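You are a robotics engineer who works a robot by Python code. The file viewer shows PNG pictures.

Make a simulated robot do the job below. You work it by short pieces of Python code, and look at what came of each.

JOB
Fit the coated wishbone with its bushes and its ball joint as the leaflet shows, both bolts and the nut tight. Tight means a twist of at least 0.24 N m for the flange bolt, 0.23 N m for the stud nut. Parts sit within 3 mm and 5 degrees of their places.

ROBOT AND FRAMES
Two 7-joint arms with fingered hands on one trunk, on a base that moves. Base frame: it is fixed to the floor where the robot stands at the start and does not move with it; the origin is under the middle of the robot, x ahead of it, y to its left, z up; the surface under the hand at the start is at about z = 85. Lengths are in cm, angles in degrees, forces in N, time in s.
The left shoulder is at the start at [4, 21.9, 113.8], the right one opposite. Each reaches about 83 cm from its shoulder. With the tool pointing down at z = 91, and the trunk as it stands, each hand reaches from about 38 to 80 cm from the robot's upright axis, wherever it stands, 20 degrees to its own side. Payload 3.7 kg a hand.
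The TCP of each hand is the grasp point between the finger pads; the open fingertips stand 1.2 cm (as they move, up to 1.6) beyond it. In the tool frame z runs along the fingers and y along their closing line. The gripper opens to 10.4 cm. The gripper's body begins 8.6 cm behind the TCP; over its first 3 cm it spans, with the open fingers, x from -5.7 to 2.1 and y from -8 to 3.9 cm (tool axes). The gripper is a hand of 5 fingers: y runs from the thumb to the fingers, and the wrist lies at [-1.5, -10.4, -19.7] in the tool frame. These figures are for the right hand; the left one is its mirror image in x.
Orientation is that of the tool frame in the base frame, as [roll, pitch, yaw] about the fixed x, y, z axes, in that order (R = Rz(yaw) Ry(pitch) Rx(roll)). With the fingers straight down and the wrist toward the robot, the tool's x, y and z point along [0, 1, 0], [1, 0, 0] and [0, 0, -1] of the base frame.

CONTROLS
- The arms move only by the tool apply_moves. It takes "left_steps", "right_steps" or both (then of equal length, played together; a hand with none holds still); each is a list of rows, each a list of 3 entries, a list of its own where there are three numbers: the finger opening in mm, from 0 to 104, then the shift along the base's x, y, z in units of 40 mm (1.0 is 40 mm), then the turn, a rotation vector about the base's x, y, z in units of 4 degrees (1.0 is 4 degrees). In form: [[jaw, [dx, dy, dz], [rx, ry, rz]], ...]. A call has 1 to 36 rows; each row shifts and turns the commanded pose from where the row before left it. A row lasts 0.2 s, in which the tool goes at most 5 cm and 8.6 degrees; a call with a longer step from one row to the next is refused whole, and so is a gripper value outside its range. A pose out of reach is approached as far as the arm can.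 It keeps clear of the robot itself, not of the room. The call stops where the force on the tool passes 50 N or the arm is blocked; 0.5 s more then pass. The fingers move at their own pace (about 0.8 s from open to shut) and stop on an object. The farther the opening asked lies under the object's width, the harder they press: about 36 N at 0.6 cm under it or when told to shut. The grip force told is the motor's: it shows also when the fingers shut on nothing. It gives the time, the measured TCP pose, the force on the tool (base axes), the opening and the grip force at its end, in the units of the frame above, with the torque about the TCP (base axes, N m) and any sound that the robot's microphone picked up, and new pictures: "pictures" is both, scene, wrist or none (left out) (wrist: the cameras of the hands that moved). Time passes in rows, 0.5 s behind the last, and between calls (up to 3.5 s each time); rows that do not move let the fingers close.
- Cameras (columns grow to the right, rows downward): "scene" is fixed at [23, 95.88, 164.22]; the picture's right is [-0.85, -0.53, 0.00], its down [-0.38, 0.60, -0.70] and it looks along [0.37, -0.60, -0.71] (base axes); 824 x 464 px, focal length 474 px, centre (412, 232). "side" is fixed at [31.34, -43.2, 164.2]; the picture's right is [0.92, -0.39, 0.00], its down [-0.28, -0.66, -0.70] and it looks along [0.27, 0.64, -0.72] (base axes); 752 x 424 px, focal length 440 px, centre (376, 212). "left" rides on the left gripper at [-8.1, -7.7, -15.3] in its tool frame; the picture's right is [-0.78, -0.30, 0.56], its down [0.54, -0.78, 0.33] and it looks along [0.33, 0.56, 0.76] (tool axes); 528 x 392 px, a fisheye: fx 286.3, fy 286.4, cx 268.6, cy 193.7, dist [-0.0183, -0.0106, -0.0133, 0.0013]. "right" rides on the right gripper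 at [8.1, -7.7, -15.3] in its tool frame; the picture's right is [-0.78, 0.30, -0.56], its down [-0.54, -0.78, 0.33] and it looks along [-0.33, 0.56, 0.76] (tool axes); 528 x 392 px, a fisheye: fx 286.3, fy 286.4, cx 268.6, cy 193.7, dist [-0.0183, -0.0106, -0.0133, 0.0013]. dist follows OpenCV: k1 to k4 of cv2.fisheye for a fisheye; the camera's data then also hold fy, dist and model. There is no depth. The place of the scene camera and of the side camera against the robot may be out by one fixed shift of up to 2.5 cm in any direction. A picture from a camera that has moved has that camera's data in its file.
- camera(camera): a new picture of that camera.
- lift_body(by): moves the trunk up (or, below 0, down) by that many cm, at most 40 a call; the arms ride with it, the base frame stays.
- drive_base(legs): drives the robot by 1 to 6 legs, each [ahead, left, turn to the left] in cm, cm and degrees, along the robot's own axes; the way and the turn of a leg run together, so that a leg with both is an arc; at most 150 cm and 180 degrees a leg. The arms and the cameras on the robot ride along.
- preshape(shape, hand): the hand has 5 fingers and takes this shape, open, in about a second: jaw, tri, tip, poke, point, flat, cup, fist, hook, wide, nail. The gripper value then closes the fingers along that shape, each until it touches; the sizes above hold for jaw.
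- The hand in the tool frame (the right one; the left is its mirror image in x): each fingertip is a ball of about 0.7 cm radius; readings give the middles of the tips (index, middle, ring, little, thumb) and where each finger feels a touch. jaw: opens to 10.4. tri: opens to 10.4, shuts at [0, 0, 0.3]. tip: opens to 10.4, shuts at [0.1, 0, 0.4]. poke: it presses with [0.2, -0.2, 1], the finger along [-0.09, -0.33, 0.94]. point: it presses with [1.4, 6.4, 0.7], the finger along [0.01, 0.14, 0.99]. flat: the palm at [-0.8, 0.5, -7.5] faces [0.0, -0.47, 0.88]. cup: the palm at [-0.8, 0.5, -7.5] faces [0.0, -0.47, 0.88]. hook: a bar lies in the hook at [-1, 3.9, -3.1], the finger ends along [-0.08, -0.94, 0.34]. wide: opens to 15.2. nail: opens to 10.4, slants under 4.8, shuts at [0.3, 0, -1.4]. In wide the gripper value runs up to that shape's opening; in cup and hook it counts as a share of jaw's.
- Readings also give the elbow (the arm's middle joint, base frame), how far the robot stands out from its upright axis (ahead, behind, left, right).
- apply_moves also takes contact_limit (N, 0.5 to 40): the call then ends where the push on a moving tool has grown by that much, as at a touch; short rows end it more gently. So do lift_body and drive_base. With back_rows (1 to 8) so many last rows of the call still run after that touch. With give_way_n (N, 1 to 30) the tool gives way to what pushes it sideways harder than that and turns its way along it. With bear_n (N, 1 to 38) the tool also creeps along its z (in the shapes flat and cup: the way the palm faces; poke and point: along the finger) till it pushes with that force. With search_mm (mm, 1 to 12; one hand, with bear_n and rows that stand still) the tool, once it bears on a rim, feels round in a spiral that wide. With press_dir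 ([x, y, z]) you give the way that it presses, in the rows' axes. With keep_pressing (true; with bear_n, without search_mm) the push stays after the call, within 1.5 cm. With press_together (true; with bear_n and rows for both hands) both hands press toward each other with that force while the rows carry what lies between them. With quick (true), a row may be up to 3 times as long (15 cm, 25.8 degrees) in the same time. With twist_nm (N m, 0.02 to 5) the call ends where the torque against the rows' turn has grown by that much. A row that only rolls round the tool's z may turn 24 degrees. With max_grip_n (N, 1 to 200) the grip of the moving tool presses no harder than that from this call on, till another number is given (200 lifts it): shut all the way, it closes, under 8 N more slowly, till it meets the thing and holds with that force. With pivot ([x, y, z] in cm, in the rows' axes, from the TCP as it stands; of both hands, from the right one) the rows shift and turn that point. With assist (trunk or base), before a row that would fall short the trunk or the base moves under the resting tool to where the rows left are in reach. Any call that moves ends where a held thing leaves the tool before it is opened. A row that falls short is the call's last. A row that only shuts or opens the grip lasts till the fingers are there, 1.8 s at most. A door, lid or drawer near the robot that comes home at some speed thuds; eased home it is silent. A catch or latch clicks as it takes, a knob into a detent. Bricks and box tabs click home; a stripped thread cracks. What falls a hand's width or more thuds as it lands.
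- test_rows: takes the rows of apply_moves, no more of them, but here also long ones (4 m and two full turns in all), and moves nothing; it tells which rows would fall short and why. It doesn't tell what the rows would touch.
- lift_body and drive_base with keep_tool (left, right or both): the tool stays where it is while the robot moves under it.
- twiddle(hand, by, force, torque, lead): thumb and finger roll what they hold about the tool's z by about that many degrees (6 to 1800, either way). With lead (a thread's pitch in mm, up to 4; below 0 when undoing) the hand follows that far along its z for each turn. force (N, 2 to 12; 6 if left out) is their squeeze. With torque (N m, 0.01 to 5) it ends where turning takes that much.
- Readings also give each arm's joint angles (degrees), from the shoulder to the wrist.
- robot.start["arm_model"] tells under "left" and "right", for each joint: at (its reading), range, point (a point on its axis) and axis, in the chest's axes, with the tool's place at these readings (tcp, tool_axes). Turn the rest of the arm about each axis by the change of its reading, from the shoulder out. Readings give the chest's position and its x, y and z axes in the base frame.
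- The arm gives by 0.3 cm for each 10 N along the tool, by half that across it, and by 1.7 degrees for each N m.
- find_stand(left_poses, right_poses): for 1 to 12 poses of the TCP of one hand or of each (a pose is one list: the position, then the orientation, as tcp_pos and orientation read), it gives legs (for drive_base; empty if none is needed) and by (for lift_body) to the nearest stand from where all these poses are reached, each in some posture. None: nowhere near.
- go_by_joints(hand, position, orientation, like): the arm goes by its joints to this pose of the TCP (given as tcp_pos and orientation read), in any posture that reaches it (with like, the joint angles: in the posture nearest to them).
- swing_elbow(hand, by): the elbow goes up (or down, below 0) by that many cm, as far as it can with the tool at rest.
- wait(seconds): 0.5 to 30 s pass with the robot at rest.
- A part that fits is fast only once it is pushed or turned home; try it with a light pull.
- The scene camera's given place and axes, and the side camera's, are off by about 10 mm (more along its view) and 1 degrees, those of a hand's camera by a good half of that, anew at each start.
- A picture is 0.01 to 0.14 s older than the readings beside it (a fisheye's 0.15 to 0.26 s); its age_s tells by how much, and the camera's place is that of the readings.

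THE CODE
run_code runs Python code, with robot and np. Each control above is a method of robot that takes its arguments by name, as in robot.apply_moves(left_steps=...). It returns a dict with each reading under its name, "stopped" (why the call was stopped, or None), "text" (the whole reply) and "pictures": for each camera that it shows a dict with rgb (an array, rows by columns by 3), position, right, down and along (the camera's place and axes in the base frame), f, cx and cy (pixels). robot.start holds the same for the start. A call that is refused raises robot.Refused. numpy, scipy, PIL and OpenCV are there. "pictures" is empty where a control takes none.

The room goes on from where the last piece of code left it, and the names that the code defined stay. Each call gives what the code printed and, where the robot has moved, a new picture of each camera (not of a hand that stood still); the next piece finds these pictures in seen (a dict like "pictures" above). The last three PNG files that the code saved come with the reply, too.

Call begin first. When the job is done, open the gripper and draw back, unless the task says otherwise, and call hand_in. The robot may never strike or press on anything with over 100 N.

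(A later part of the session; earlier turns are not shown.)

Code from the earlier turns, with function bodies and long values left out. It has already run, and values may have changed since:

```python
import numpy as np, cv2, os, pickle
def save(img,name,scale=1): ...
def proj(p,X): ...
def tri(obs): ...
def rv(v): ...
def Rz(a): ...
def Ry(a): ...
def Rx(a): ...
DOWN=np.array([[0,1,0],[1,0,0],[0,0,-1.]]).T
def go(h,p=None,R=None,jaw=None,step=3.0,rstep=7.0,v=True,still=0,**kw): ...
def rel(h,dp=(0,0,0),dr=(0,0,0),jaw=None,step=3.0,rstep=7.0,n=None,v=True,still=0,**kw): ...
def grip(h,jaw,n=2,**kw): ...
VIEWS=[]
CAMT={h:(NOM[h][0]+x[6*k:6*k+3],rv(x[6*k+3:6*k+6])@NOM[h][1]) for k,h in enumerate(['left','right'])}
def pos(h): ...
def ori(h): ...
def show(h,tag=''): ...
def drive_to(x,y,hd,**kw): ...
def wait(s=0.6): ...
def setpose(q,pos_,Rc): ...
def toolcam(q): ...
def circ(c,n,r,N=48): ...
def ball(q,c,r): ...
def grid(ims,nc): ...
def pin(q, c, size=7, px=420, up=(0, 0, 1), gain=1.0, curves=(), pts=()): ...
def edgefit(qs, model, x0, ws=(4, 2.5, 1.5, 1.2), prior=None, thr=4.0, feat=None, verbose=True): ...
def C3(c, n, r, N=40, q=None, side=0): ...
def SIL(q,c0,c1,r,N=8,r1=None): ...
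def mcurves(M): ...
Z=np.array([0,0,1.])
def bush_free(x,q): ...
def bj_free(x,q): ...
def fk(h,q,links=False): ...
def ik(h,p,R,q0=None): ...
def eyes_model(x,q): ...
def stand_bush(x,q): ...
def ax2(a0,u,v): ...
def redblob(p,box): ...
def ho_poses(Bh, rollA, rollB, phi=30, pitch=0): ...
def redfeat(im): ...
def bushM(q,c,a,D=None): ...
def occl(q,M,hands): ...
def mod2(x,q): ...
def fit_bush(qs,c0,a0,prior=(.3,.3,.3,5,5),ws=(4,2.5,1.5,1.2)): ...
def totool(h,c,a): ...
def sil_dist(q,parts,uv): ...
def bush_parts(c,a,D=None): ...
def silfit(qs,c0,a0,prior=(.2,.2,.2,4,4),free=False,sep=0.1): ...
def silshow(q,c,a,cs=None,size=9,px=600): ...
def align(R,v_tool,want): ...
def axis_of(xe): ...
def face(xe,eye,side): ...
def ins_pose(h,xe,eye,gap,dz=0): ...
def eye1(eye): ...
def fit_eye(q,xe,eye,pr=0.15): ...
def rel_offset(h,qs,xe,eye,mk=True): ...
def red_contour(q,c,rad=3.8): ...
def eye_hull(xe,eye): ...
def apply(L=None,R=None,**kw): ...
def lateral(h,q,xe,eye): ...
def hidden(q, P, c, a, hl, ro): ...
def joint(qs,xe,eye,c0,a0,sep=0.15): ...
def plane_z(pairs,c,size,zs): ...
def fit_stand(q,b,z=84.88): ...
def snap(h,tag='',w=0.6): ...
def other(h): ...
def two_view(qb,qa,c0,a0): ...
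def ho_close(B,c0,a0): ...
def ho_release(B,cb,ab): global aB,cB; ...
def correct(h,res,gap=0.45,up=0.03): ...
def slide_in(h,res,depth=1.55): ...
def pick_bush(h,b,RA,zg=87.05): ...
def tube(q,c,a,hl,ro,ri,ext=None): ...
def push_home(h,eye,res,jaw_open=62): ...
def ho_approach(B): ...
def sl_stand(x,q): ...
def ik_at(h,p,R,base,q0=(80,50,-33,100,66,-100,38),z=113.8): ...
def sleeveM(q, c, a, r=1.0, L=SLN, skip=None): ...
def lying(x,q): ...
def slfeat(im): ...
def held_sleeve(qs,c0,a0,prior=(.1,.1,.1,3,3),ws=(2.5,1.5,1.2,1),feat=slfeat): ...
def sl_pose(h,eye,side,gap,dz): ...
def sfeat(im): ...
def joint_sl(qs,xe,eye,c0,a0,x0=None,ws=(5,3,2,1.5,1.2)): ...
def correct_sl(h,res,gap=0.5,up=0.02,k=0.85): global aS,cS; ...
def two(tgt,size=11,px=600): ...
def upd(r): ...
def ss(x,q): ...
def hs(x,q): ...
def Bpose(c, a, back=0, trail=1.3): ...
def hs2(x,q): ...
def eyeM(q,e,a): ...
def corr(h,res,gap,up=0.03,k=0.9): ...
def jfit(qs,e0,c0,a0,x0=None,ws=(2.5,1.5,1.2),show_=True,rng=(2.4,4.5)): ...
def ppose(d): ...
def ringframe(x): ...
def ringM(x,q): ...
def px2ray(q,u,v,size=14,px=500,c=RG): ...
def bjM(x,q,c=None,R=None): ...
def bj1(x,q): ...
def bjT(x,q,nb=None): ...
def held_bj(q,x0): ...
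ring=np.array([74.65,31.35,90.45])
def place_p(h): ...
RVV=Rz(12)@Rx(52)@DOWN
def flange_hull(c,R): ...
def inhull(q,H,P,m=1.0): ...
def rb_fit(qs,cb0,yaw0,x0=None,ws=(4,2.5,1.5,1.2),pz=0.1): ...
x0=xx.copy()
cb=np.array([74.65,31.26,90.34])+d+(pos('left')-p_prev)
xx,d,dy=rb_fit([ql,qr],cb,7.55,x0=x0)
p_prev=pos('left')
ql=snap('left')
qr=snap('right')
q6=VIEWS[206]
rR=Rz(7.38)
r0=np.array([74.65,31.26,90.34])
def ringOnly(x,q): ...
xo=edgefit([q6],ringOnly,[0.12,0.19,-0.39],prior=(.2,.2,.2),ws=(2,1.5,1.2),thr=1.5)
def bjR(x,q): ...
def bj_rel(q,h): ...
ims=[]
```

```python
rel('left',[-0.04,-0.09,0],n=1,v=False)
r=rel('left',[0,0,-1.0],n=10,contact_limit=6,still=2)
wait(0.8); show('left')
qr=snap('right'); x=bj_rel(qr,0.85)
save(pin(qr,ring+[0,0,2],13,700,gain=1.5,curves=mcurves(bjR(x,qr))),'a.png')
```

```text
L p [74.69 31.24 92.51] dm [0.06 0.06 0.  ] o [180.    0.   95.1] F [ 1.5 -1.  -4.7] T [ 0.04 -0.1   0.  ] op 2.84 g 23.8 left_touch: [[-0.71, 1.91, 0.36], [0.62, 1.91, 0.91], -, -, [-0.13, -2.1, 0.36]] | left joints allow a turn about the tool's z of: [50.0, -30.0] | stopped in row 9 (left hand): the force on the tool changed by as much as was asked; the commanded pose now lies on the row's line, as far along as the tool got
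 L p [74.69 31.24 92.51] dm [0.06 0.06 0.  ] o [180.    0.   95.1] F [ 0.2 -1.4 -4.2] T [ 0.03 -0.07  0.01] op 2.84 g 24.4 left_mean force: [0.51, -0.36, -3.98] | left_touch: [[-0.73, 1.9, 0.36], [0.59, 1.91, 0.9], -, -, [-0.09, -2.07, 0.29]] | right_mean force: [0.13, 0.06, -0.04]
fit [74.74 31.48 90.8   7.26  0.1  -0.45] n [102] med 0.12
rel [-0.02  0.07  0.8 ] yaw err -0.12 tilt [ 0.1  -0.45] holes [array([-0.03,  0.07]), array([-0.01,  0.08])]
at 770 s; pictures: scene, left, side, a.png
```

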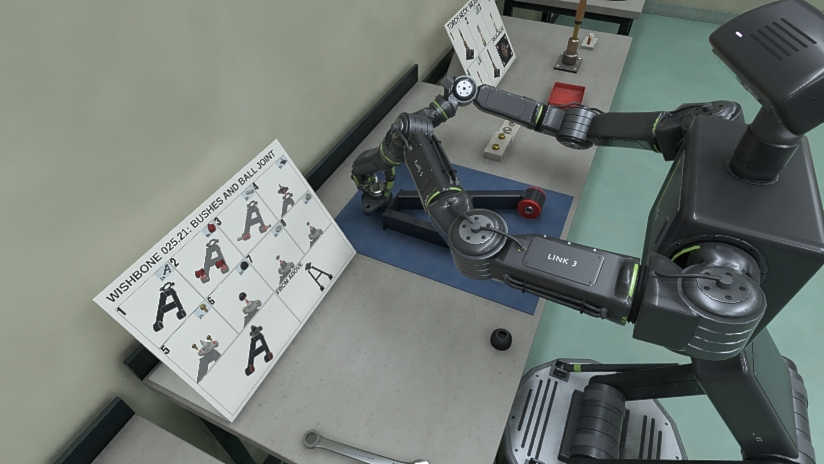

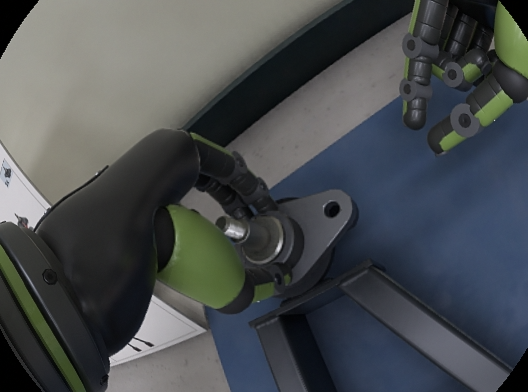

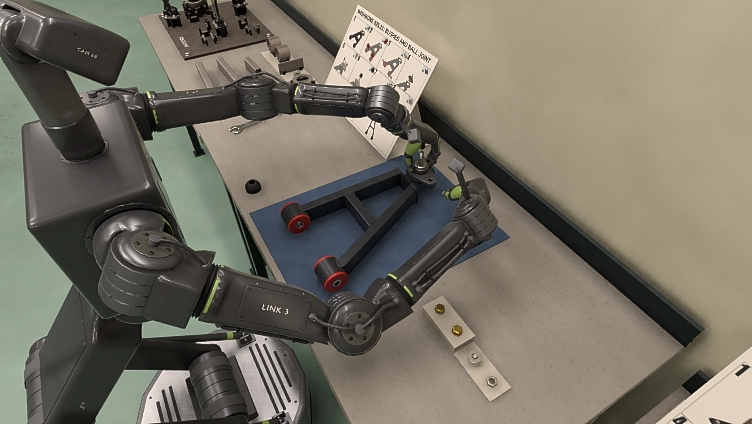

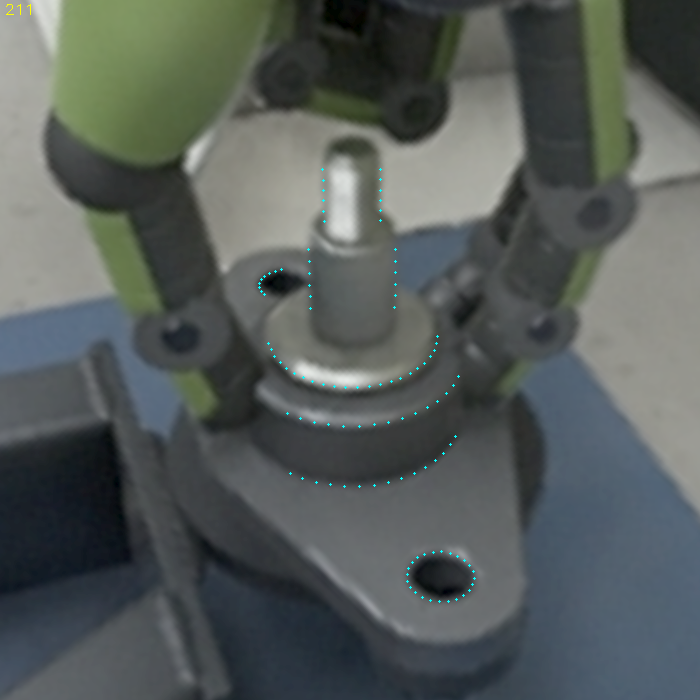

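```python
r=rel('left',[0,0,-0.5],n=8,contact_limit=12,still=2)
wait(0.8); show('left')
qr=snap('right'); x=bj_rel(qr,0.8)
```

```text
L p [74.69 31.24 92.01] dm [0.11 0.02 0.46] o [180.    0.   95.1] F [ 0.7 -0.5  4.2] T [-0.01 -0.08  0.11] op 2.81 g 24.0 left_mean force: [0.62, -0.68, 3.78] | left_touch: [[-0.83, 1.88, 0.35], [0.72, 1.9, 0.92], -, -, [0.0, -2.11, 0.4]] | right_mean force: [-0.48, 0.0, 0.28] | left joints allow a turn about the tool's z of: [50.0, -30.0]
 L p [74.69 31.24 92.01] dm [0.11 0.02 0.46] o [180.    0.   95.1] F [ 0.7 -0.7  3. ] T [ 0.   -0.09  0.1 ] op 2.81 g 23.9 left_mean force: [0.56, -0.66, 3.55] | left_touch: [[-0.88, 1.96, 0.4], [0.78, 1.97, 0.92], -, -, [0.04, -2.09, 0.3]] | right_mean force: [0.0, -0.06, -0.09]
fit [74.78 31.43 90.77  7.25  0.24 -0.33] n [104] med 0.14
rel [0.02 0.02 0.78] yaw err -0.13 tilt [ 0.24 -0.33] holes [array([0.01, 0.02]), array([0.03, 0.02])]
at 773 s; pictures: scene, side
```

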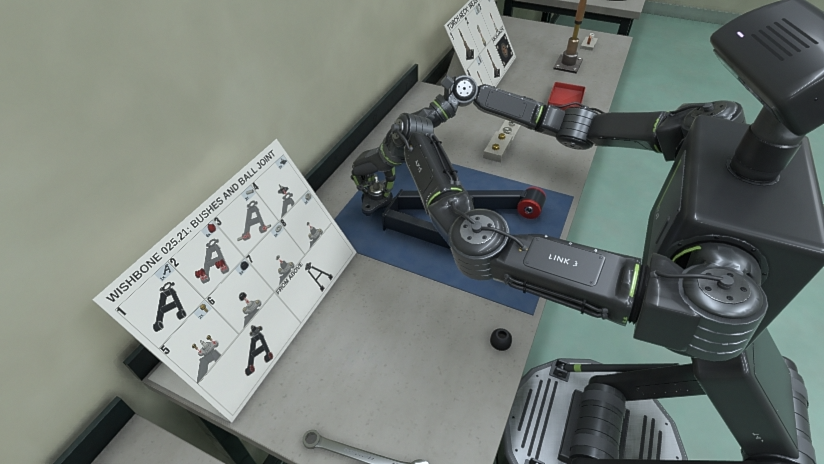

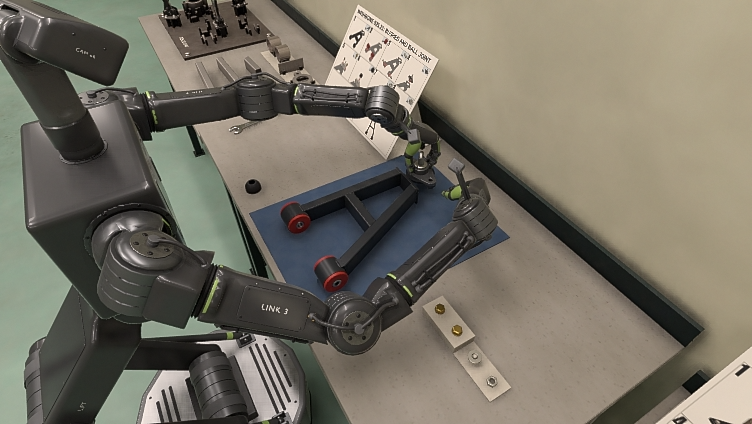

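```python
r=rel('left',[0,0,-0.3],n=5,contact_limit=9,still=2)
r=rel('left',[0,0,0.45],n=4,still=2)
grip('left',0,n=2,max_grip_n=6)
grip('left',58,n=3)
rel('left',[0,0,8],step=1.2)
qr=snap('right'); x=bj_rel(qr,0.8); ql=snap('left')
save(grid([pin(qr,ring+[0,0,2],13,650,gain=1.5,curves=mcurves(bjR(x,qr))),pin(ql,ring+[0,0,1],14,650,gain=1.5)],2),'a.png')
```

```text
L p [74.69 31.24 91.71] dm [0.12 0.02 0.73] o [180.    0.   95.1] F [ 0.7 -1.5  7.5] T [ 0.02 -0.01  0.12] op 2.85 g 24.1 left_mean force: [0.0, -0.56, 8.15] | left_touch: [[-0.86, 1.88, 0.37], [0.71, 1.94, 0.88], -, -, [0.03, -2.18, 0.28]] | right_mean force: [0.04, -0.13, -0.02] | left joints allow a turn about the tool's z of: [50.0, -30.0]
 L p [74.71 31.26 92.24] dm [0.06 0.05 0.25] o [180.    0.   95.1] F [ 0.8 -0.2  1.6] T [ 0.07 -0.19  0.03] op 2.46 g 23.6 left_mean force: [1.17, -0.51, 1.35] | left_touch: [[-0.89, 1.84, 0.4], [0.48, 1.95, 1.07], -, -, [0.11, -2.08, 0.3]] | right_mean force: [0.06, 0.18, -0.04] | left joints allow a turn about the tool's z of: [50.0, -30.0]
 L p [74.71 31.26 92.24] dm [0.1  0.02 0.25] o [180.    0.   95.1] F [ 1.3 -0.4  1.6] T [-0.03 -0.08 -0.05] op 2.65 g 6.9 left_mean force: [1.09, -0.38, 2.37] | left_touch: [[-0.9, 1.88, 0.38], [0.55, 1.89, 1.01], -, -, [0.06, -2.11, 0.31]] | right_mean force: [-0.55, -0.15, -0.38] | left joints allow a turn about the tool's z of: [50.0, -30.0]
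 L p [74.71 31.26 92.24] dm [0.12 0.   0.21] o [180.    0.   95.1] F [0.3 0.1 0.5] T [ 0.   -0.01  0.02] op 5.93 g 0.0 left_mean force: [0.32, 0.0, -0.64] | right_mean force: [-0.13, 0.2, -0.05] | left joints allow a turn about the tool's z of: [50.0, -30.0]
 L p [ 74.73  31.26 100.22] dm [ 0.07 -0.01 -0.1 ] o [-179.9    0.    95.1] F [-0.1 -0.5 -0.7] T [0.03 0.02 0.01] op 5.93 g 0.0 left joints allow a turn about the tool's z of: [50.0, -30.0]
fit [74.78 31.47 90.75  4.85  0.22 -0.55] n [105] med 0.17
rel [0.02 0.06 0.75] yaw err -2.53 tilt [ 0.22 -0.55] holes [array([-0.18,  0.04]), array([0.21, 0.08])]
at 783 s; pictures: scene, left, side, a.png
```

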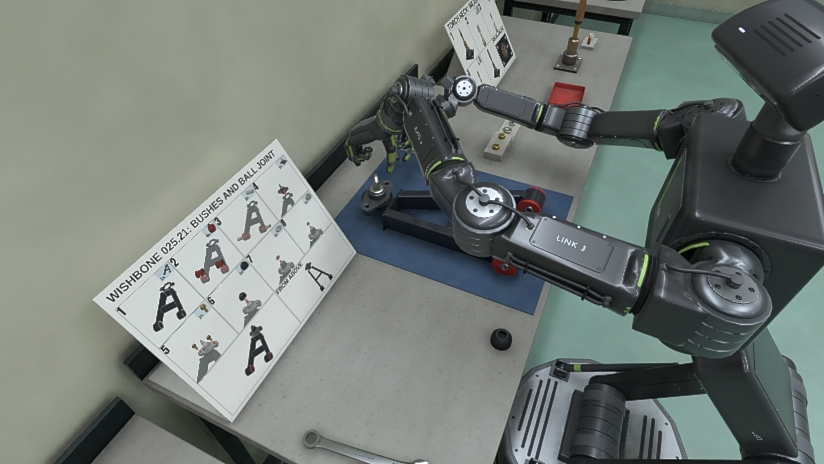

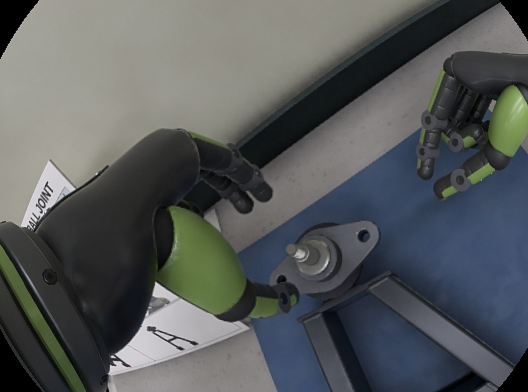

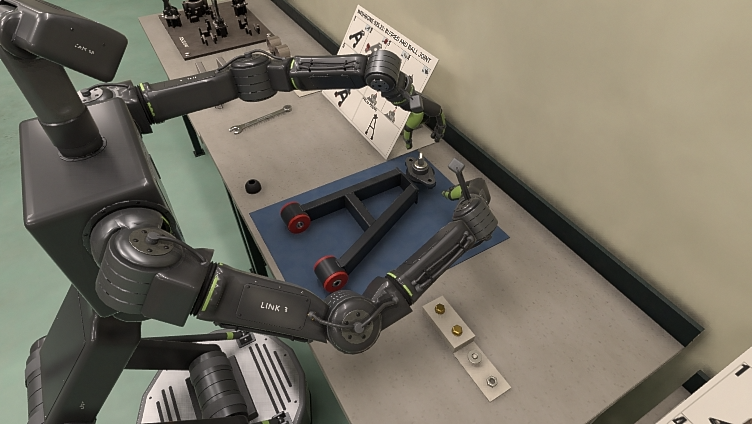

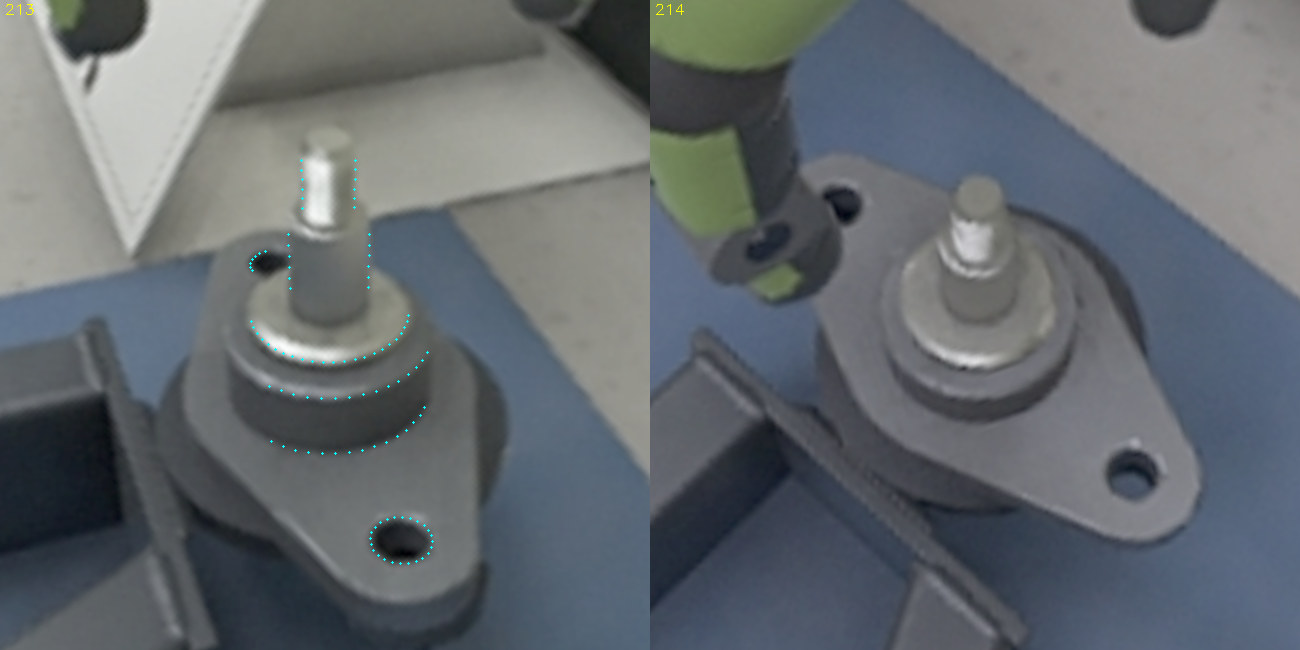

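```python
pg=np.array([74.73,31.27,92.78]); RL=ori('left')
go('left',pg+[0,0,2],RL,step=1.5,v=False)
r=go('left',pg,RL,step=0.5,contact_limit=3)
grip('left',0,n=3,max_grip_n=7)
x=bj_rel(snap('right'),0.8)
for it in range(3):
    e=x[3]-7.38
    if abs(e)<0.35: break
    rel('left',[0,0,0],[0,0,-e*(1.1 if it==0 else 1.0)],n=3,still=1)
    x=bj_rel(snap('right'),0.8)
```

```text
L p [74.73 31.28 92.77] dm [ 0.03  0.06 -0.03] o [-179.9    0.    95.2] F [-0.2  0.2  0. ] T [-0.03 -0.01  0.01] op 5.93 g 0.1 left joints allow a turn about the tool's z of: [50.0, -30.0]
 L p [74.73 31.28 92.77] dm [ 0.08  0.09 -0.06] o [-179.9    0.    95.2] F [2.  0.  0.4] T [ 0.    0.   -0.02] op 3.33 g 7.0 left_mean force: [1.18, 0.27, -0.12] | left_touch: [[-0.65, 2.02, 0.35], [0.61, 1.95, 0.4], -, -, [-0.07, -2.09, 0.3]] | right_mean force: [0.1, 0.03, 0.1] | left joints allow a turn about the tool's z of: [50.0, -30.0]
fit [74.76 31.48 90.77  4.8   0.28 -0.65] n [100] med 0.15
rel [-0.01  0.07  0.77] yaw err -2.58 tilt [ 0.28 -0.65] holes [array([-0.21,  0.05]), array([0.2 , 0.09])]
 L p [74.75 31.29 92.76] dm [ 0.05  0.03 -0.05] o [-179.9   -0.    98. ] F [ 2.5 -0.4  0.3] T [ 0.02 -0.03 -0.12] op 3.38 g 6.8 left_touch: [[-0.74, 1.92, 0.41], [0.67, 1.93, 0.37], -, -, [0.11, -2.06, 0.32]] | left joints allow a turn about the tool's z of: [60.0, -30.0]
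fit [74.74 31.45 90.81  4.84  0.23 -0.64] n [99] med 0.14
rel [-0.02  0.05  0.81] yaw err -2.54 tilt [ 0.23 -0.64] holes [array([-0.22,  0.02]), array([0.18, 0.07])]
 L p [74.77 31.3  92.77] dm [0.14 0.07 0.03] o [-179.9   -0.   100.5] F [ 0.   0.7 -0.6] T [ 0.    0.   -0.05] op 3.16 g 7.1 left_touch: [[-0.72, 1.96, 0.35], [0.48, 1.91, 0.97], -, -, [0.01, -2.19, 0.19]] | left joints allow a turn about the tool's z of: [60.0, -30.0]
fit [74.77 31.45 90.76  5.55  0.32 -0.63] n [106] med 0.14
rel [0.01 0.05 0.77] yaw err -1.83 tilt [ 0.32 -0.63] holes [array([-0.14,  0.03]), array([0.15, 0.06])]
 L p [74.79 31.31 92.77] dm [0.1  0.05 0.  ] o [-179.9   -0.1  102.3] F [0.7 0.2 0. ] T [ 0.   -0.08 -0.06] op 3.23 g 7.1 left_touch: [[-0.71, 1.84, 0.43], [0.48, 1.97, 0.96], -, -, [-0.05, -2.13, 0.24]] | left joints allow a turn about the tool's z of: [60.0, -30.0]
fit [74.77 31.45 90.77  5.59  0.29 -0.62] n [103] med 0.12
rel [0.01 0.04 0.77] yaw err -1.79 tilt [ 0.29 -0.62] holes [array([-0.13,  0.03]), array([0.15, 0.06])]
at 793 s; pictures: scene, left, side
```

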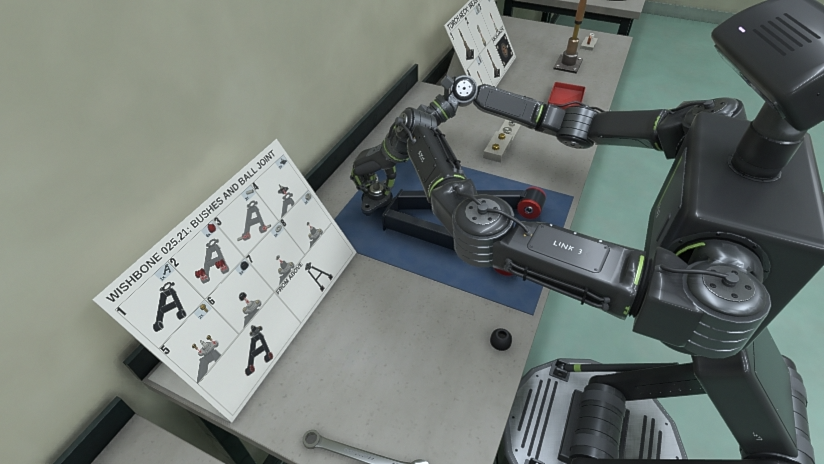

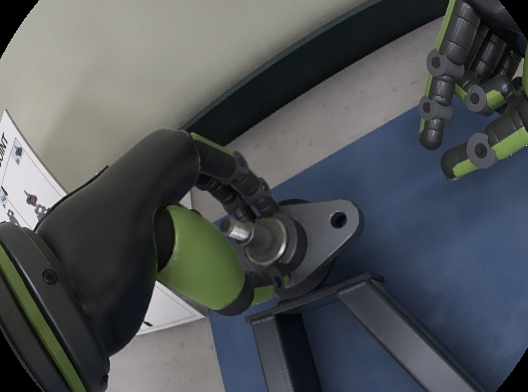

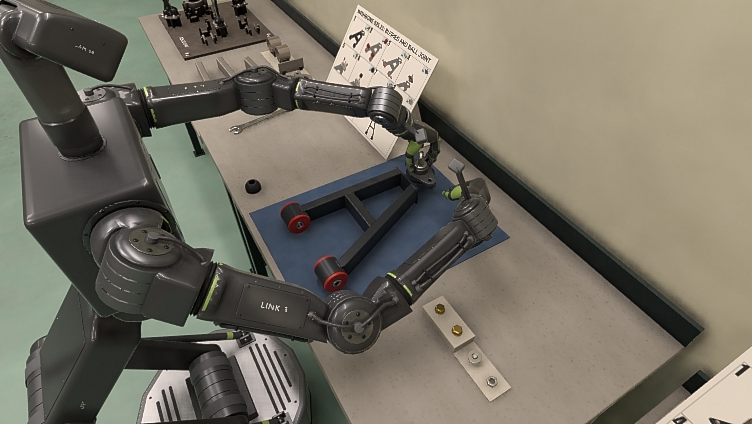

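```python
grip('left',0,n=2,max_grip_n=13)
x=bj_rel(snap('right'),0.8)
rel('left',[0,0,0.15],n=2,still=2)
x=bj_rel(snap('right'),0.8)
for it in range(4):
    e=x[3]-7.38
    if abs(e)<0.3: break
    rel('left',[0,0,0],[0,0,-e*0.9],n=3,still=2)
    x=bj_rel(snap('right'),0.8)
```

```text
L p [74.79 31.31 92.77] dm [0.1  0.07 0.  ] o [-179.9   -0.1  102.3] F [ 1.3 -0.4  1.1] T [ 0.   -0.01 -0.04] op 3.08 g 13.1 left_mean force: [1.42, -0.49, 0.54] | left_touch: [[-0.77, 1.87, 0.43], [0.47, 1.9, 1.06], -, -, [0.08, -2.13, 0.31]] | right_mean force: [-0.06, 0.2, 0.02] | left joints allow a turn about the tool's z of: [60.0, -30.0]
fit [74.77 31.46 90.77  5.59  0.19 -0.59] n [100] med 0.14
rel [0.   0.05 0.78] yaw err -1.79 tilt [ 0.19 -0.59] holes [array([-0.14,  0.03]), array([0.15, 0.06])]
 L p [74.79 31.31 92.92] dm [ 0.09  0.07 -0.08] o [-179.9   -0.1  102.3] F [ 1.5 -0.4 -2.8] T [ 0.02  0.05 -0.03] op 3.06 g 13.3 left_mean force: [1.34, -1.4, -1.72] | left_touch: [[-0.74, 1.92, 0.37], [0.44, 1.83, 1.18], -, -, [-0.01, -2.15, 0.35]] | right_mean force: [0.37, 0.11, -0.5] | left joints allow a turn about the tool's z of: [60.0, -30.0]
fit [74.77 31.52 90.73  5.55  0.28 -0.54] n [100] med 0.13
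rel [0.01 0.11 0.73] yaw err -1.83 tilt [ 0.28 -0.54] holes [array([-0.14,  0.09]), array([0.15, 0.12])]
 L p [74.79 31.31 92.92] dm [ 0.07 -0.01  0.05] o [-179.9   -0.1  104. ] F [ 3.2 -1.1 -0.4] T [ 0.   0.1 -0.1] op 2.97 g 13.2 left_mean force: [2.21, -0.91, -0.47] | left_touch: [[-0.82, 1.91, 0.42], [0.46, 1.87, 1.09], -, -, [0.1, -2.07, 0.27]] | right_mean force: [0.01, 0.21, 0.25] | left joints allow a turn about the tool's z of: [60.0, -20.0]
fit [74.76 31.5  90.75  5.58  0.24 -0.52] n [96] med 0.12
rel [-0.01  0.1   0.75] yaw err -1.8 tilt [ 0.24 -0.52] holes [array([-0.15,  0.08]), array([0.14, 0.11])]
 L p [74.79 31.31 92.92] dm [-0.07  0.01 -0.01] o [-179.9   -0.1  105.6] F [ 4.5 -0.2  1. ] T [-0.03  0.12 -0.14] op 2.79 g 12.8 left_mean force: [3.58, -0.63, 0.23] | left_touch: [[-0.97, 1.91, 0.5], [0.37, 1.96, 1.15], -, -, [0.12, -2.01, 0.4]] | right_mean force: [-0.18, 0.16, -0.03] | left joints allow a turn about the tool's z of: [60.0, -20.0]
fit [74.76 31.49 90.79  6.59  0.34 -0.95] n [94] med 0.16
rel [0.   0.08 0.79] yaw err -0.79 tilt [ 0.34 -0.95] holes [array([-0.06,  0.07]), array([0.07, 0.09])]
 L p [74.79 31.31 92.92] dm [0.07 0.22 0.43] o [-179.9   -0.1  106.3] F [1.2 0.7 6.7] T [-0.03 -0.01  0.05] op 2.62 g 13.1 left_mean force: [1.71, 1.91, 6.13] | left_touch: [[-0.59, 1.8, 0.89], [0.42, 1.81, 1.09], -, -, [-0.06, -2.2, 1.01]] | right_mean force: [0.21, 0.1, -0.29] | left joints allow a turn about the tool's z of: [60.0, -20.0]
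fit [74.84 31.35 90.86  6.62  0.77 -1.39] n [98] med 0.14
rel [ 0.08 -0.06  0.86] yaw err -0.76 tilt [ 0.77 -1.39] holes [array([ 0.02, -0.07]), array([ 0.14, -0.05])]
 L p [74.79 31.31 92.92] dm [0.08 0.22 0.43] o [-179.9   -0.1  107. ] F [2.2 2.1 5.8] T [ 0.   -0.07  0.05] op 2.61 g 13.4 left_mean force: [1.82, 2.02, 6.47] | left_touch: [[-0.6, 1.77, 0.93], [0.37, 1.86, 1.07], -, -, [-0.12, -2.16, 0.97]] | right_mean force: [0.0, 0.22, -0.09] | left joints allow a turn about the tool's z of: [70.0, -20.0]
fit [74.81 31.49 90.72  8.41  0.25 -0.43] n [102] med 0.16
rel [0.05 0.08 0.72] yaw err 1.03 tilt [ 0.25 -0.43] holes [array([0.13, 0.09]), array([-0.03,  0.07])]
at 802 s; pictures: scene, left, side
```

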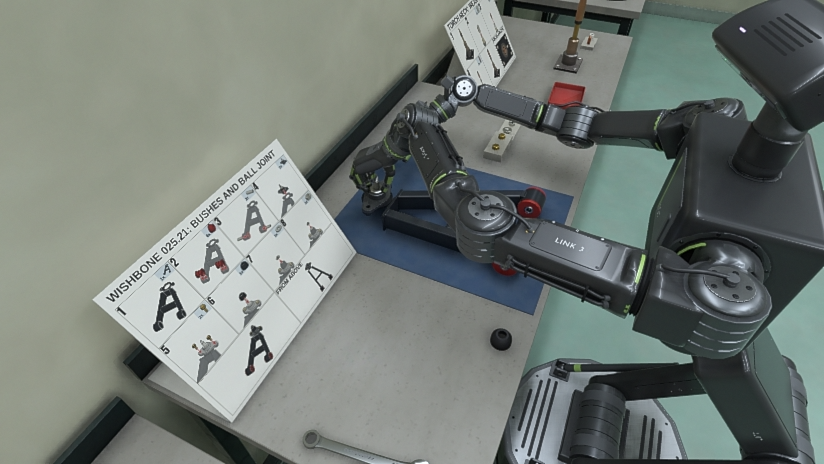

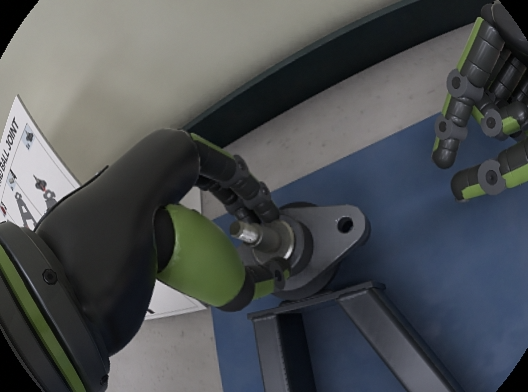

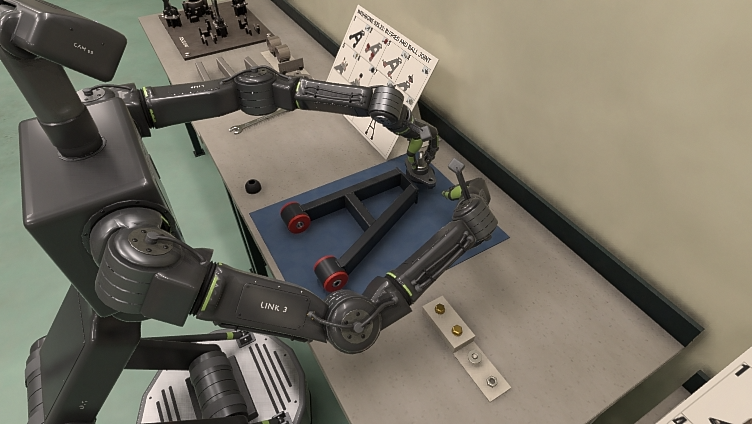

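```python
grip('left',58,n=3)
go('left',pos('left')+[0,0,4],Rz(6)@DOWN,step=1.2,v=False)
go('left',[72,36,101],Rz(0)@DOWN)
qr=snap('right'); x=bj_rel(qr,0.8); ql=snap('left')
save(grid([pin(qr,ring+[0,0,2],13,650,gain=1.5,curves=mcurves(bjR(x,qr))),pin(ql,ring+[0,0,1],14,650,gain=1.5)],2),'a.png')
```

```text
L p [74.79 31.31 92.92] dm [0.1  0.19 0.44] o [-179.9   -0.1  107. ] F [ 0.  -0.7  0.5] T [-0.01 -0.01  0.  ] op 5.8 g 0.0 left_mean force: [0.23, 0.13, 0.25] | right_mean force: [-0.21, 0.08, -0.1] | left joints allow a turn about the tool's z of: [60.0, -20.0]
 L p [ 72.  36. 101.] dm [-0.03 -0.01  0.  ] o [-180.    0.   90.] F [ 0.  -0.1 -0.1] T [ 0.   -0.01 -0.02] op 5.8 g 0.1 left joints allow a turn about the tool's z of: [60.0, -60.0]
fit [74.76 31.41 90.77  7.96  0.22 -0.03] n [107] med 0.15
rel [-0.    0.01  0.77] yaw err 0.58 tilt [ 0.22 -0.03] holes [array([0.04, 0.01]), array([-0.05, -0.  ])]
at 808 s; pictures: scene, left, side, a.png
```

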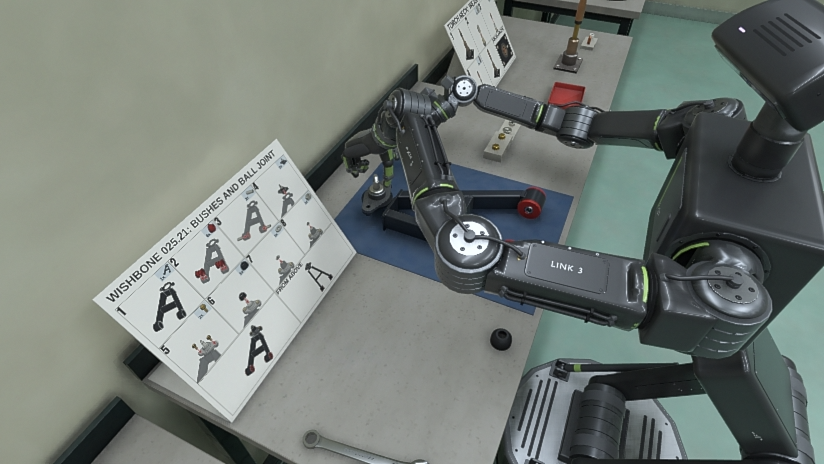

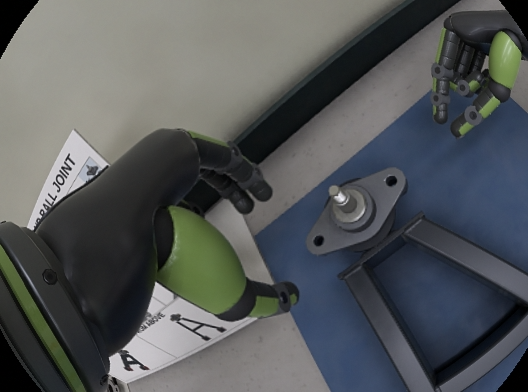

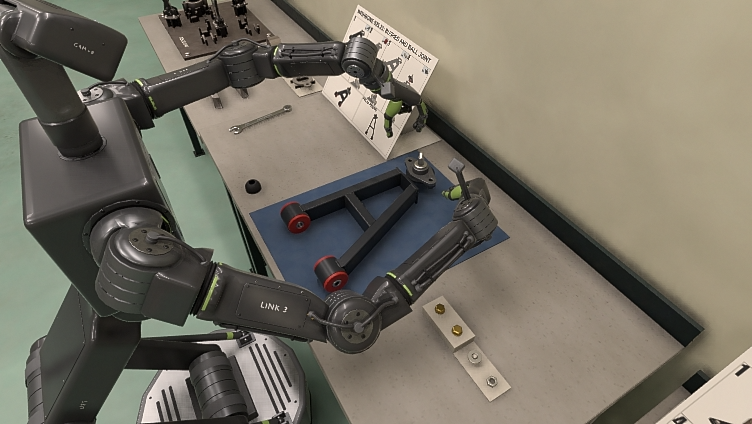

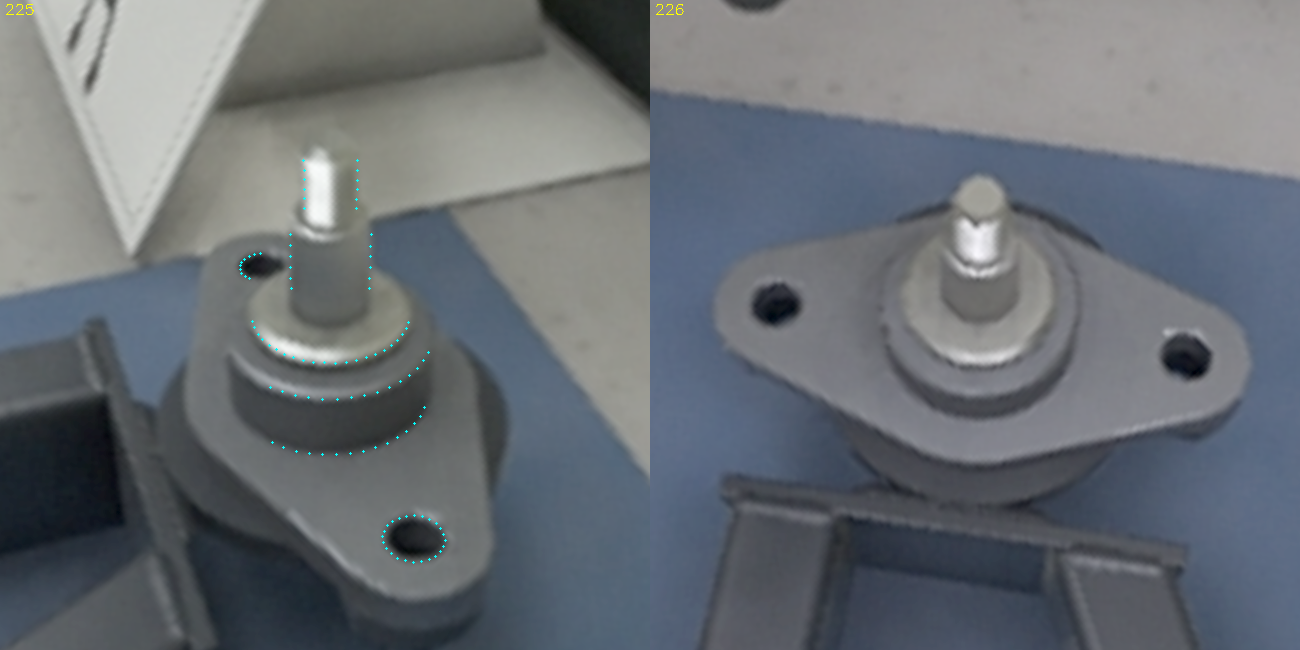

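```python
go('left',[52,50,104],Rz(0)@DOWN)
go('right',[72,12,100],RVV); go('right',[60,-4,102],Rz(0)@DOWN)
drive_to(12,30,7.6)
HV=[]
for p,R in (([60,-11,99],Rz(-10)@DOWN),([62,-19,96],Rz(-10)@DOWN),([58,-25,96],Rz(-20)@DOWN),([60,-14,96],Rz(-10)@Rx(40)@DOWN)):
    print(ik('right',np.array(p,float),R))
    go('right',p,R); HV.append(snap('right'))
save(grid([pin(q,[59,-11,87],24,700,gain=1.0) for q in HV],2),'a.png')
```

```text
L p [ 52.03  50.02 104.01] dm [0.14 0.12 0.08] o [-180.    0.   90.] F [ 0.  -0.6  0.5] T [0.   0.   0.01] op 5.8 g 0.0 left joints allow a turn about the tool's z of: [200.0, -150.0]
 R p [ 72.    11.98 100.03] dm [-0.02 -0.08  0.17] o [-180.  -52.  102.] F [-0.4  0.3 -0.8] T [0.   0.01 0.02] op 0.38 g 0.0 right joints allow a turn about the tool's z of: [100.0, -60.0]
 R p [ 60.02  -4.04 102.02] dm [ 0.07 -0.18  0.07] o [-180.    -0.    90.1] F [-0.2  0.2  0.1] T [ 0.01 -0.01 -0.01] op 0.38 g 0.1 right joints allow a turn about the tool's z of: [150.0, -180.0]
base [12.03, 30.05, 7.7] None 
(array([ 54.8,  95.3, -47.7, 113.9,  72. , -66.5,  41.7]), 0.0)
 R p [ 59.92 -10.91  99.02] dm [-0.09  0.1   0.02] o [180.    0.   80.1] F [ 0.3 -0.1 -0.2] T [-0.05 -0.03 -0.01] op 0.38 g 0.1 right joints allow a turn about the tool's z of: [60.0, -120.0]
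(array([ 42.1,  96.9, -43.7,  98.8,  78.8, -54. ,  27.2]), 0.0)
 R p [ 62.02 -19.07  95.92] dm [ 0.04 -0.14 -0.15] o [-180.    -0.    80.1] F [-0.6 -1.1 -0.4] T [-0.04  0.    0.01] op 0.38 g 0.1 right joints allow a turn about the tool's z of: [80.0, -100.0]
(array([ 42.1, 106.6, -51.6,  98.5,  82.2, -47. ,  31.8]), 0.0)
 R p [ 57.98 -25.02  95.98] dm [-0.04 -0.06 -0.06] o [180.   -0.1  69.9] F [-0.1 -0.2  0.1] T [0.02 0.   0.04] op 0.38 g 0.1 right joints allow a turn about the tool's z of: [80.0, -110.0]
(array([ 60.4, 102.4, -74.3,  92.7, 139.3, -37.5,  -4.1]), 0.0)
 R p [ 59.98 -13.99  95.98] dm [-0.06  0.02 -0.1 ] o [180. -40.  80.] F [ 0.2  0.2 -0.6] T [ 0.01  0.02 -0.02] op 0.38 g 0.1 right joints allow a turn about the tool's z of: [150.0, -30.0]
at 825 s; pictures: scene, right, left, side, a.png
```

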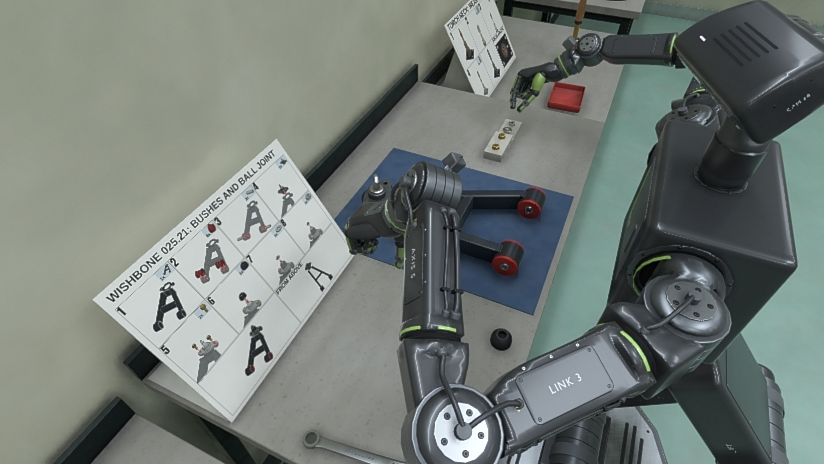

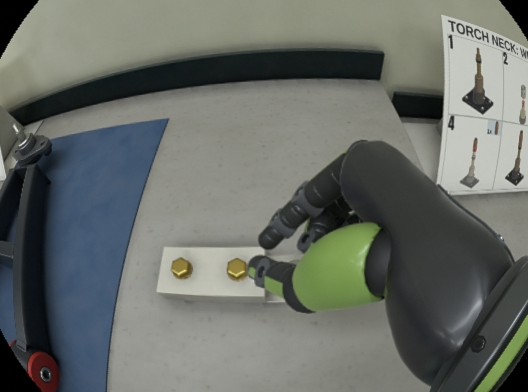

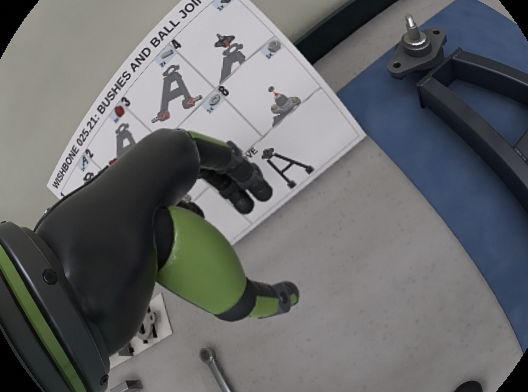

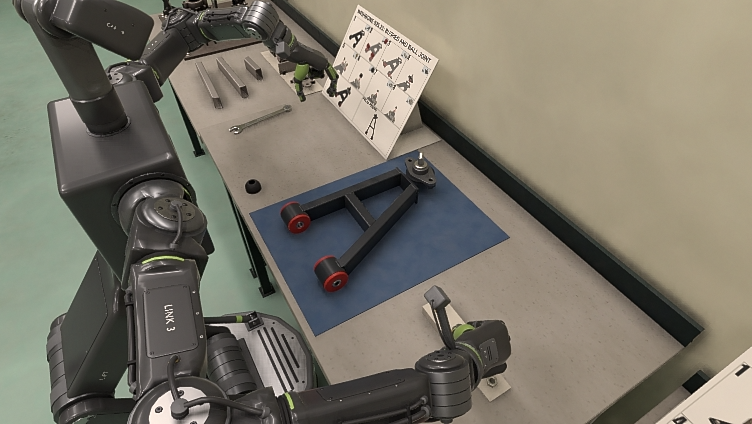

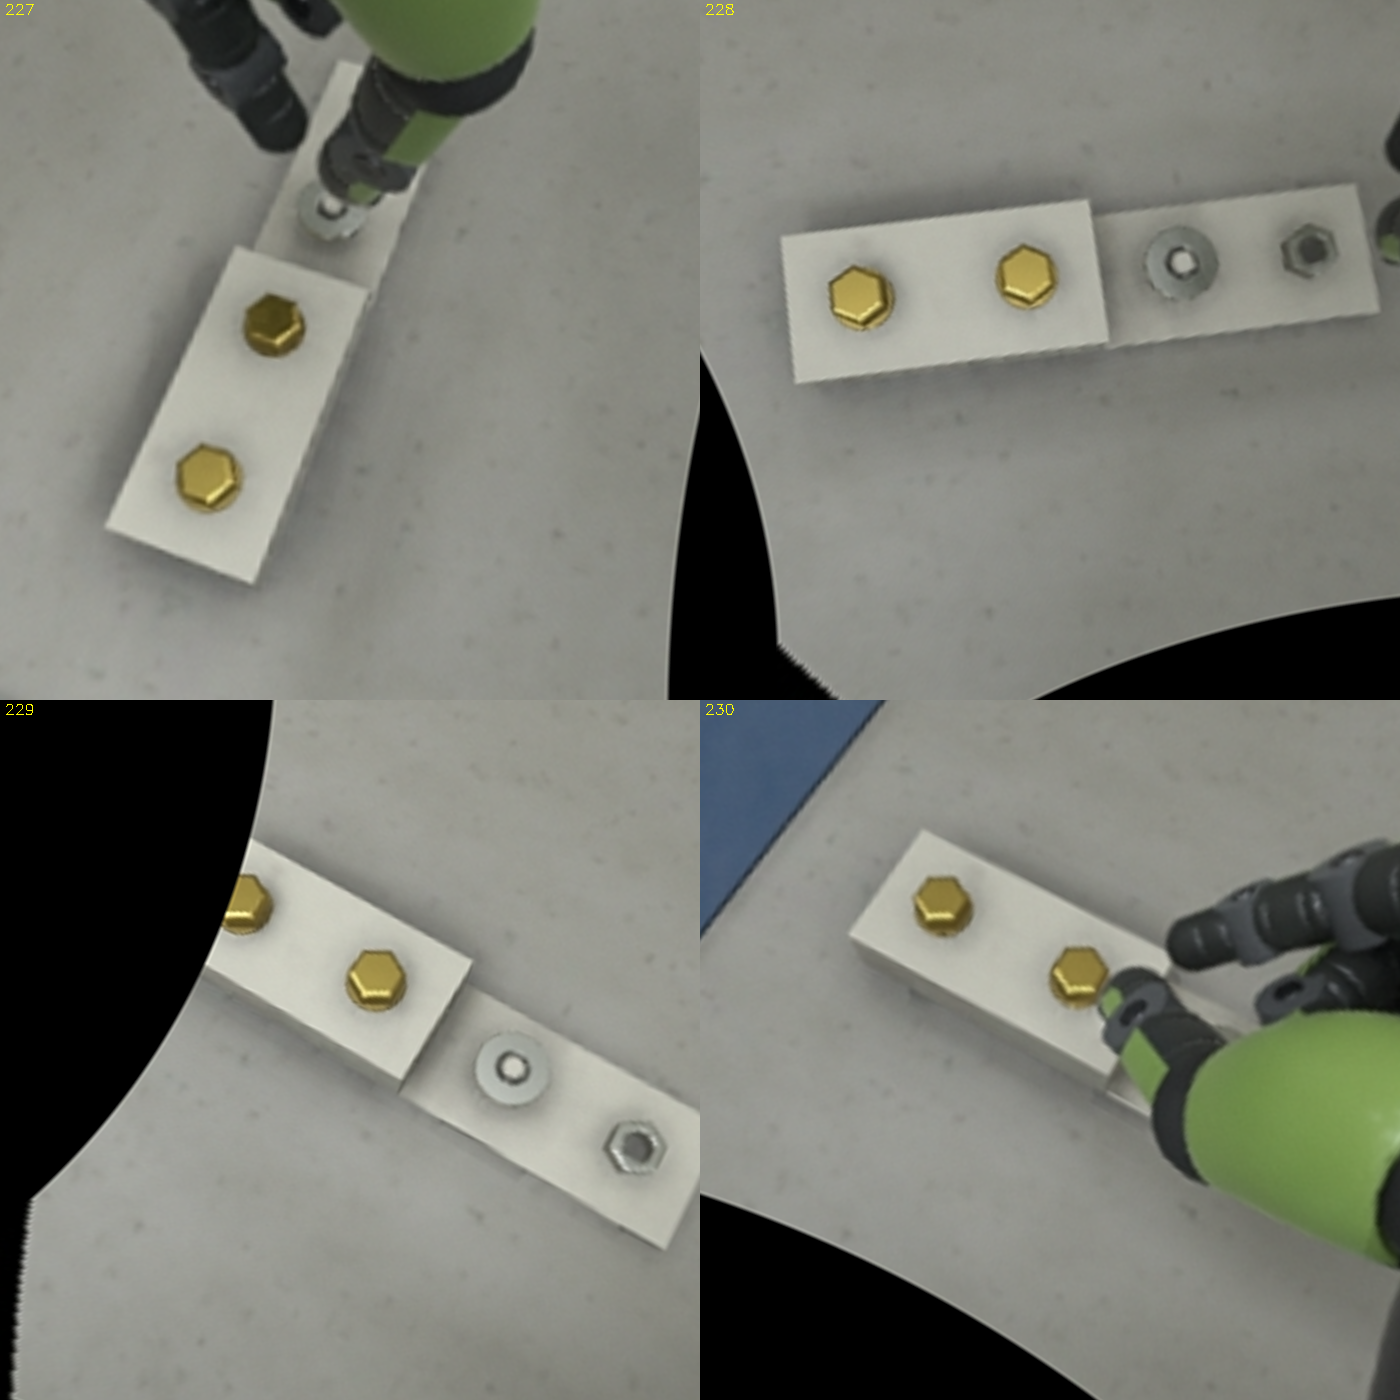

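```python
c0=np.array([59,-11,87.])
def P2(q,u,v): return px2ray(q,u,v,24,700,c0)
o={'b1':[(0,206,473),(1,157,295),(3,242,199)],'b2':[(0,273,317),(1,326,272),(2,376,275),(3,379,269)],'wpeg':[(0,332,205),(1,482,262),(2,512,368)],'nut':[(1,610,249),(2,636,446)],
   'blk':[(0,105,526),(1,81,237),(3,222,130)],'blk2':[(0,255,583),(1,95,382),(3,149,233)],'pl':[(0,340,62),(1,655,184)],'pl2':[(1,679,311),(2,667,549)]}
PT={}
for k,v in o.items():
    PT[k],e=tri([(HV[i],P2(HV[i],a,b)) for i,a,b in v]); print(k,PT[k],e)
for p,R in (([66,-4,96],Rz(-25)@Rx(-40)@DOWN),([58,-4,97],Rz(0)@Ry(-55)@DOWN),([57,-16,97],Rz(-10)@Ry(-55)@DOWN)):
    p=np.array(p,float); print(ik('right',p,R),'cam',p+R@CAMT['right'][0],'wrist',p+R@[-1.5,-10.4,-19.7])
```

```text
b1 [61.51 -5.13 88.1 ] [6.8, 16.3, 7.1]
b2 [ 61.35 -10.53  88.74] [2.9, 7.0, 3.3, 1.3]
wpeg [ 61.12 -15.56  88.46] [8.4, 14.1, 4.8]
nut [ 58.9  -17.95  94.88] [15.1, 15.9]
blk [63.71 -2.75 87.87] [10.9, 24.4, 10.3]
blk2 [58.9  -2.8  87.77] [10.7, 23.6, 9.1]
pl [ 60.01 -15.97  96.98] [23.4, 35.0]
pl2 [ 57.05 -18.76  96.1 ] [23.2, 24.9]
(array([-53.1, 146. ,  29.5,  98.6,  72.6, -81.9,  76.3]), 0.01) cam [ 66.07  13.11 102.16] wrist [ 61.44  10.83 112.06]
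(array([ 52. , 101.8, -94.6, 136.4, 125.9,  59.2, -48.9]), 0.0) cam [41.84  3.94 99.56] wrist [35.9  -5.5  99.78]
(array([  60.6,  111.6, -102.8,  126.5,  122.1,   53. ,  -36.8]), 0.0) cam [42.47 -5.38 99.56] wrist [ 34.97 -13.64  99.78]
at 825 s; pictures: none, as the robot has not moved
```

```python
def px2ray(q,u,v,size,px,c,up=(0,0,1)):
    c=np.asarray(c,float); z=c-q['position']; z=z/np.linalg.norm(z); up=np.asarray(up,float)
    if abs(up@z)>0.97: up=np.array([1.,0,0])
    xx=np.cross(z,up); xx/=np.linalg.norm(xx); y=np.cross(z,xx)
    return proj(q,c+xx*(u-px/2)*size/px+y*(v-px/2)*size/px)
for k,v in o.items():
    PT[k],e=tri([(HV[i],P2(HV[i],a,b)) for i,a,b in v]); print(k,PT[k],e)
go('right',[60,-8,99],Rz(0)@DOWN,v=False)
go('right',[68,-8,95],Rz(0)@Ry(-10)@DOWN); HV.append(snap('right'))
for p,R in (([62,-22,96],Rz(0)@Ry(-45)@DOWN),([64,-20,96],Rz(-10)@Ry(-45)@DOWN),([66,-20,94],Rz(-20)@Rx(-30)@Ry(-30)@DOWN)):
    p=np.array(p,float); print(ik('right',p,R),'cam',p+R@CAMT['right'][0],'wrist',p+R@[-1.5,-10.4,-19.7])
```

```text
b1 [60.72 -4.85 88.38] [0.9, 2.1, 1.2]
b2 [ 61.39 -10.28  88.5 ] [1.3, 1.5, 2.2, 1.0]
wpeg [ 62.09 -15.65  87.11] [1.0, 0.5, 1.4]
nut [ 62.89 -20.67  85.89] [0.5, 0.5]
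blk [62.81 -2.07 87.59] [1.2, 1.7, 0.9]
blk2 [57.93 -2.75 87.61] [0.2, 1.6, 1.3]
pl [ 65.54 -22.63  85.67] [0.0, 0.0]
pl2 [ 60.77 -23.55  85.22] [0.3, 0.3]
 R p [68.   -8.04 94.96] dm [ 0.02 -0.18 -0.17] o [170.   0.  90.] F [-0.2  0.7  0.3] T [-0.02  0.02 -0.03] op 0.38 g 0.0 right joints allow a turn about the tool's z of: [150.0, -180.0]
(array([ 115.2,  116.5, -124.7,  104.2,   51.1,    0.5,   25.1]), 0.01) cam [ 46.53 -14.06 101.33] wrist [ 40.72 -23.5  102.58]
(array([ 60.9, 104.8, -90.1, 111.8, -39.6, -31.9, 134. ]), 0.01) cam [ 50.15  -9.5  101.33] wrist [ 42.78 -17.78 102.58]
(array([ 34.9,  90. , -52.3, 113.1,   7.1, -60.5,  65.3]), 0.0) cam [57.17 -4.6  97.96] wrist [ 49.86  -9.2  105.02]
at 828 s; pictures: scene, right, side
```

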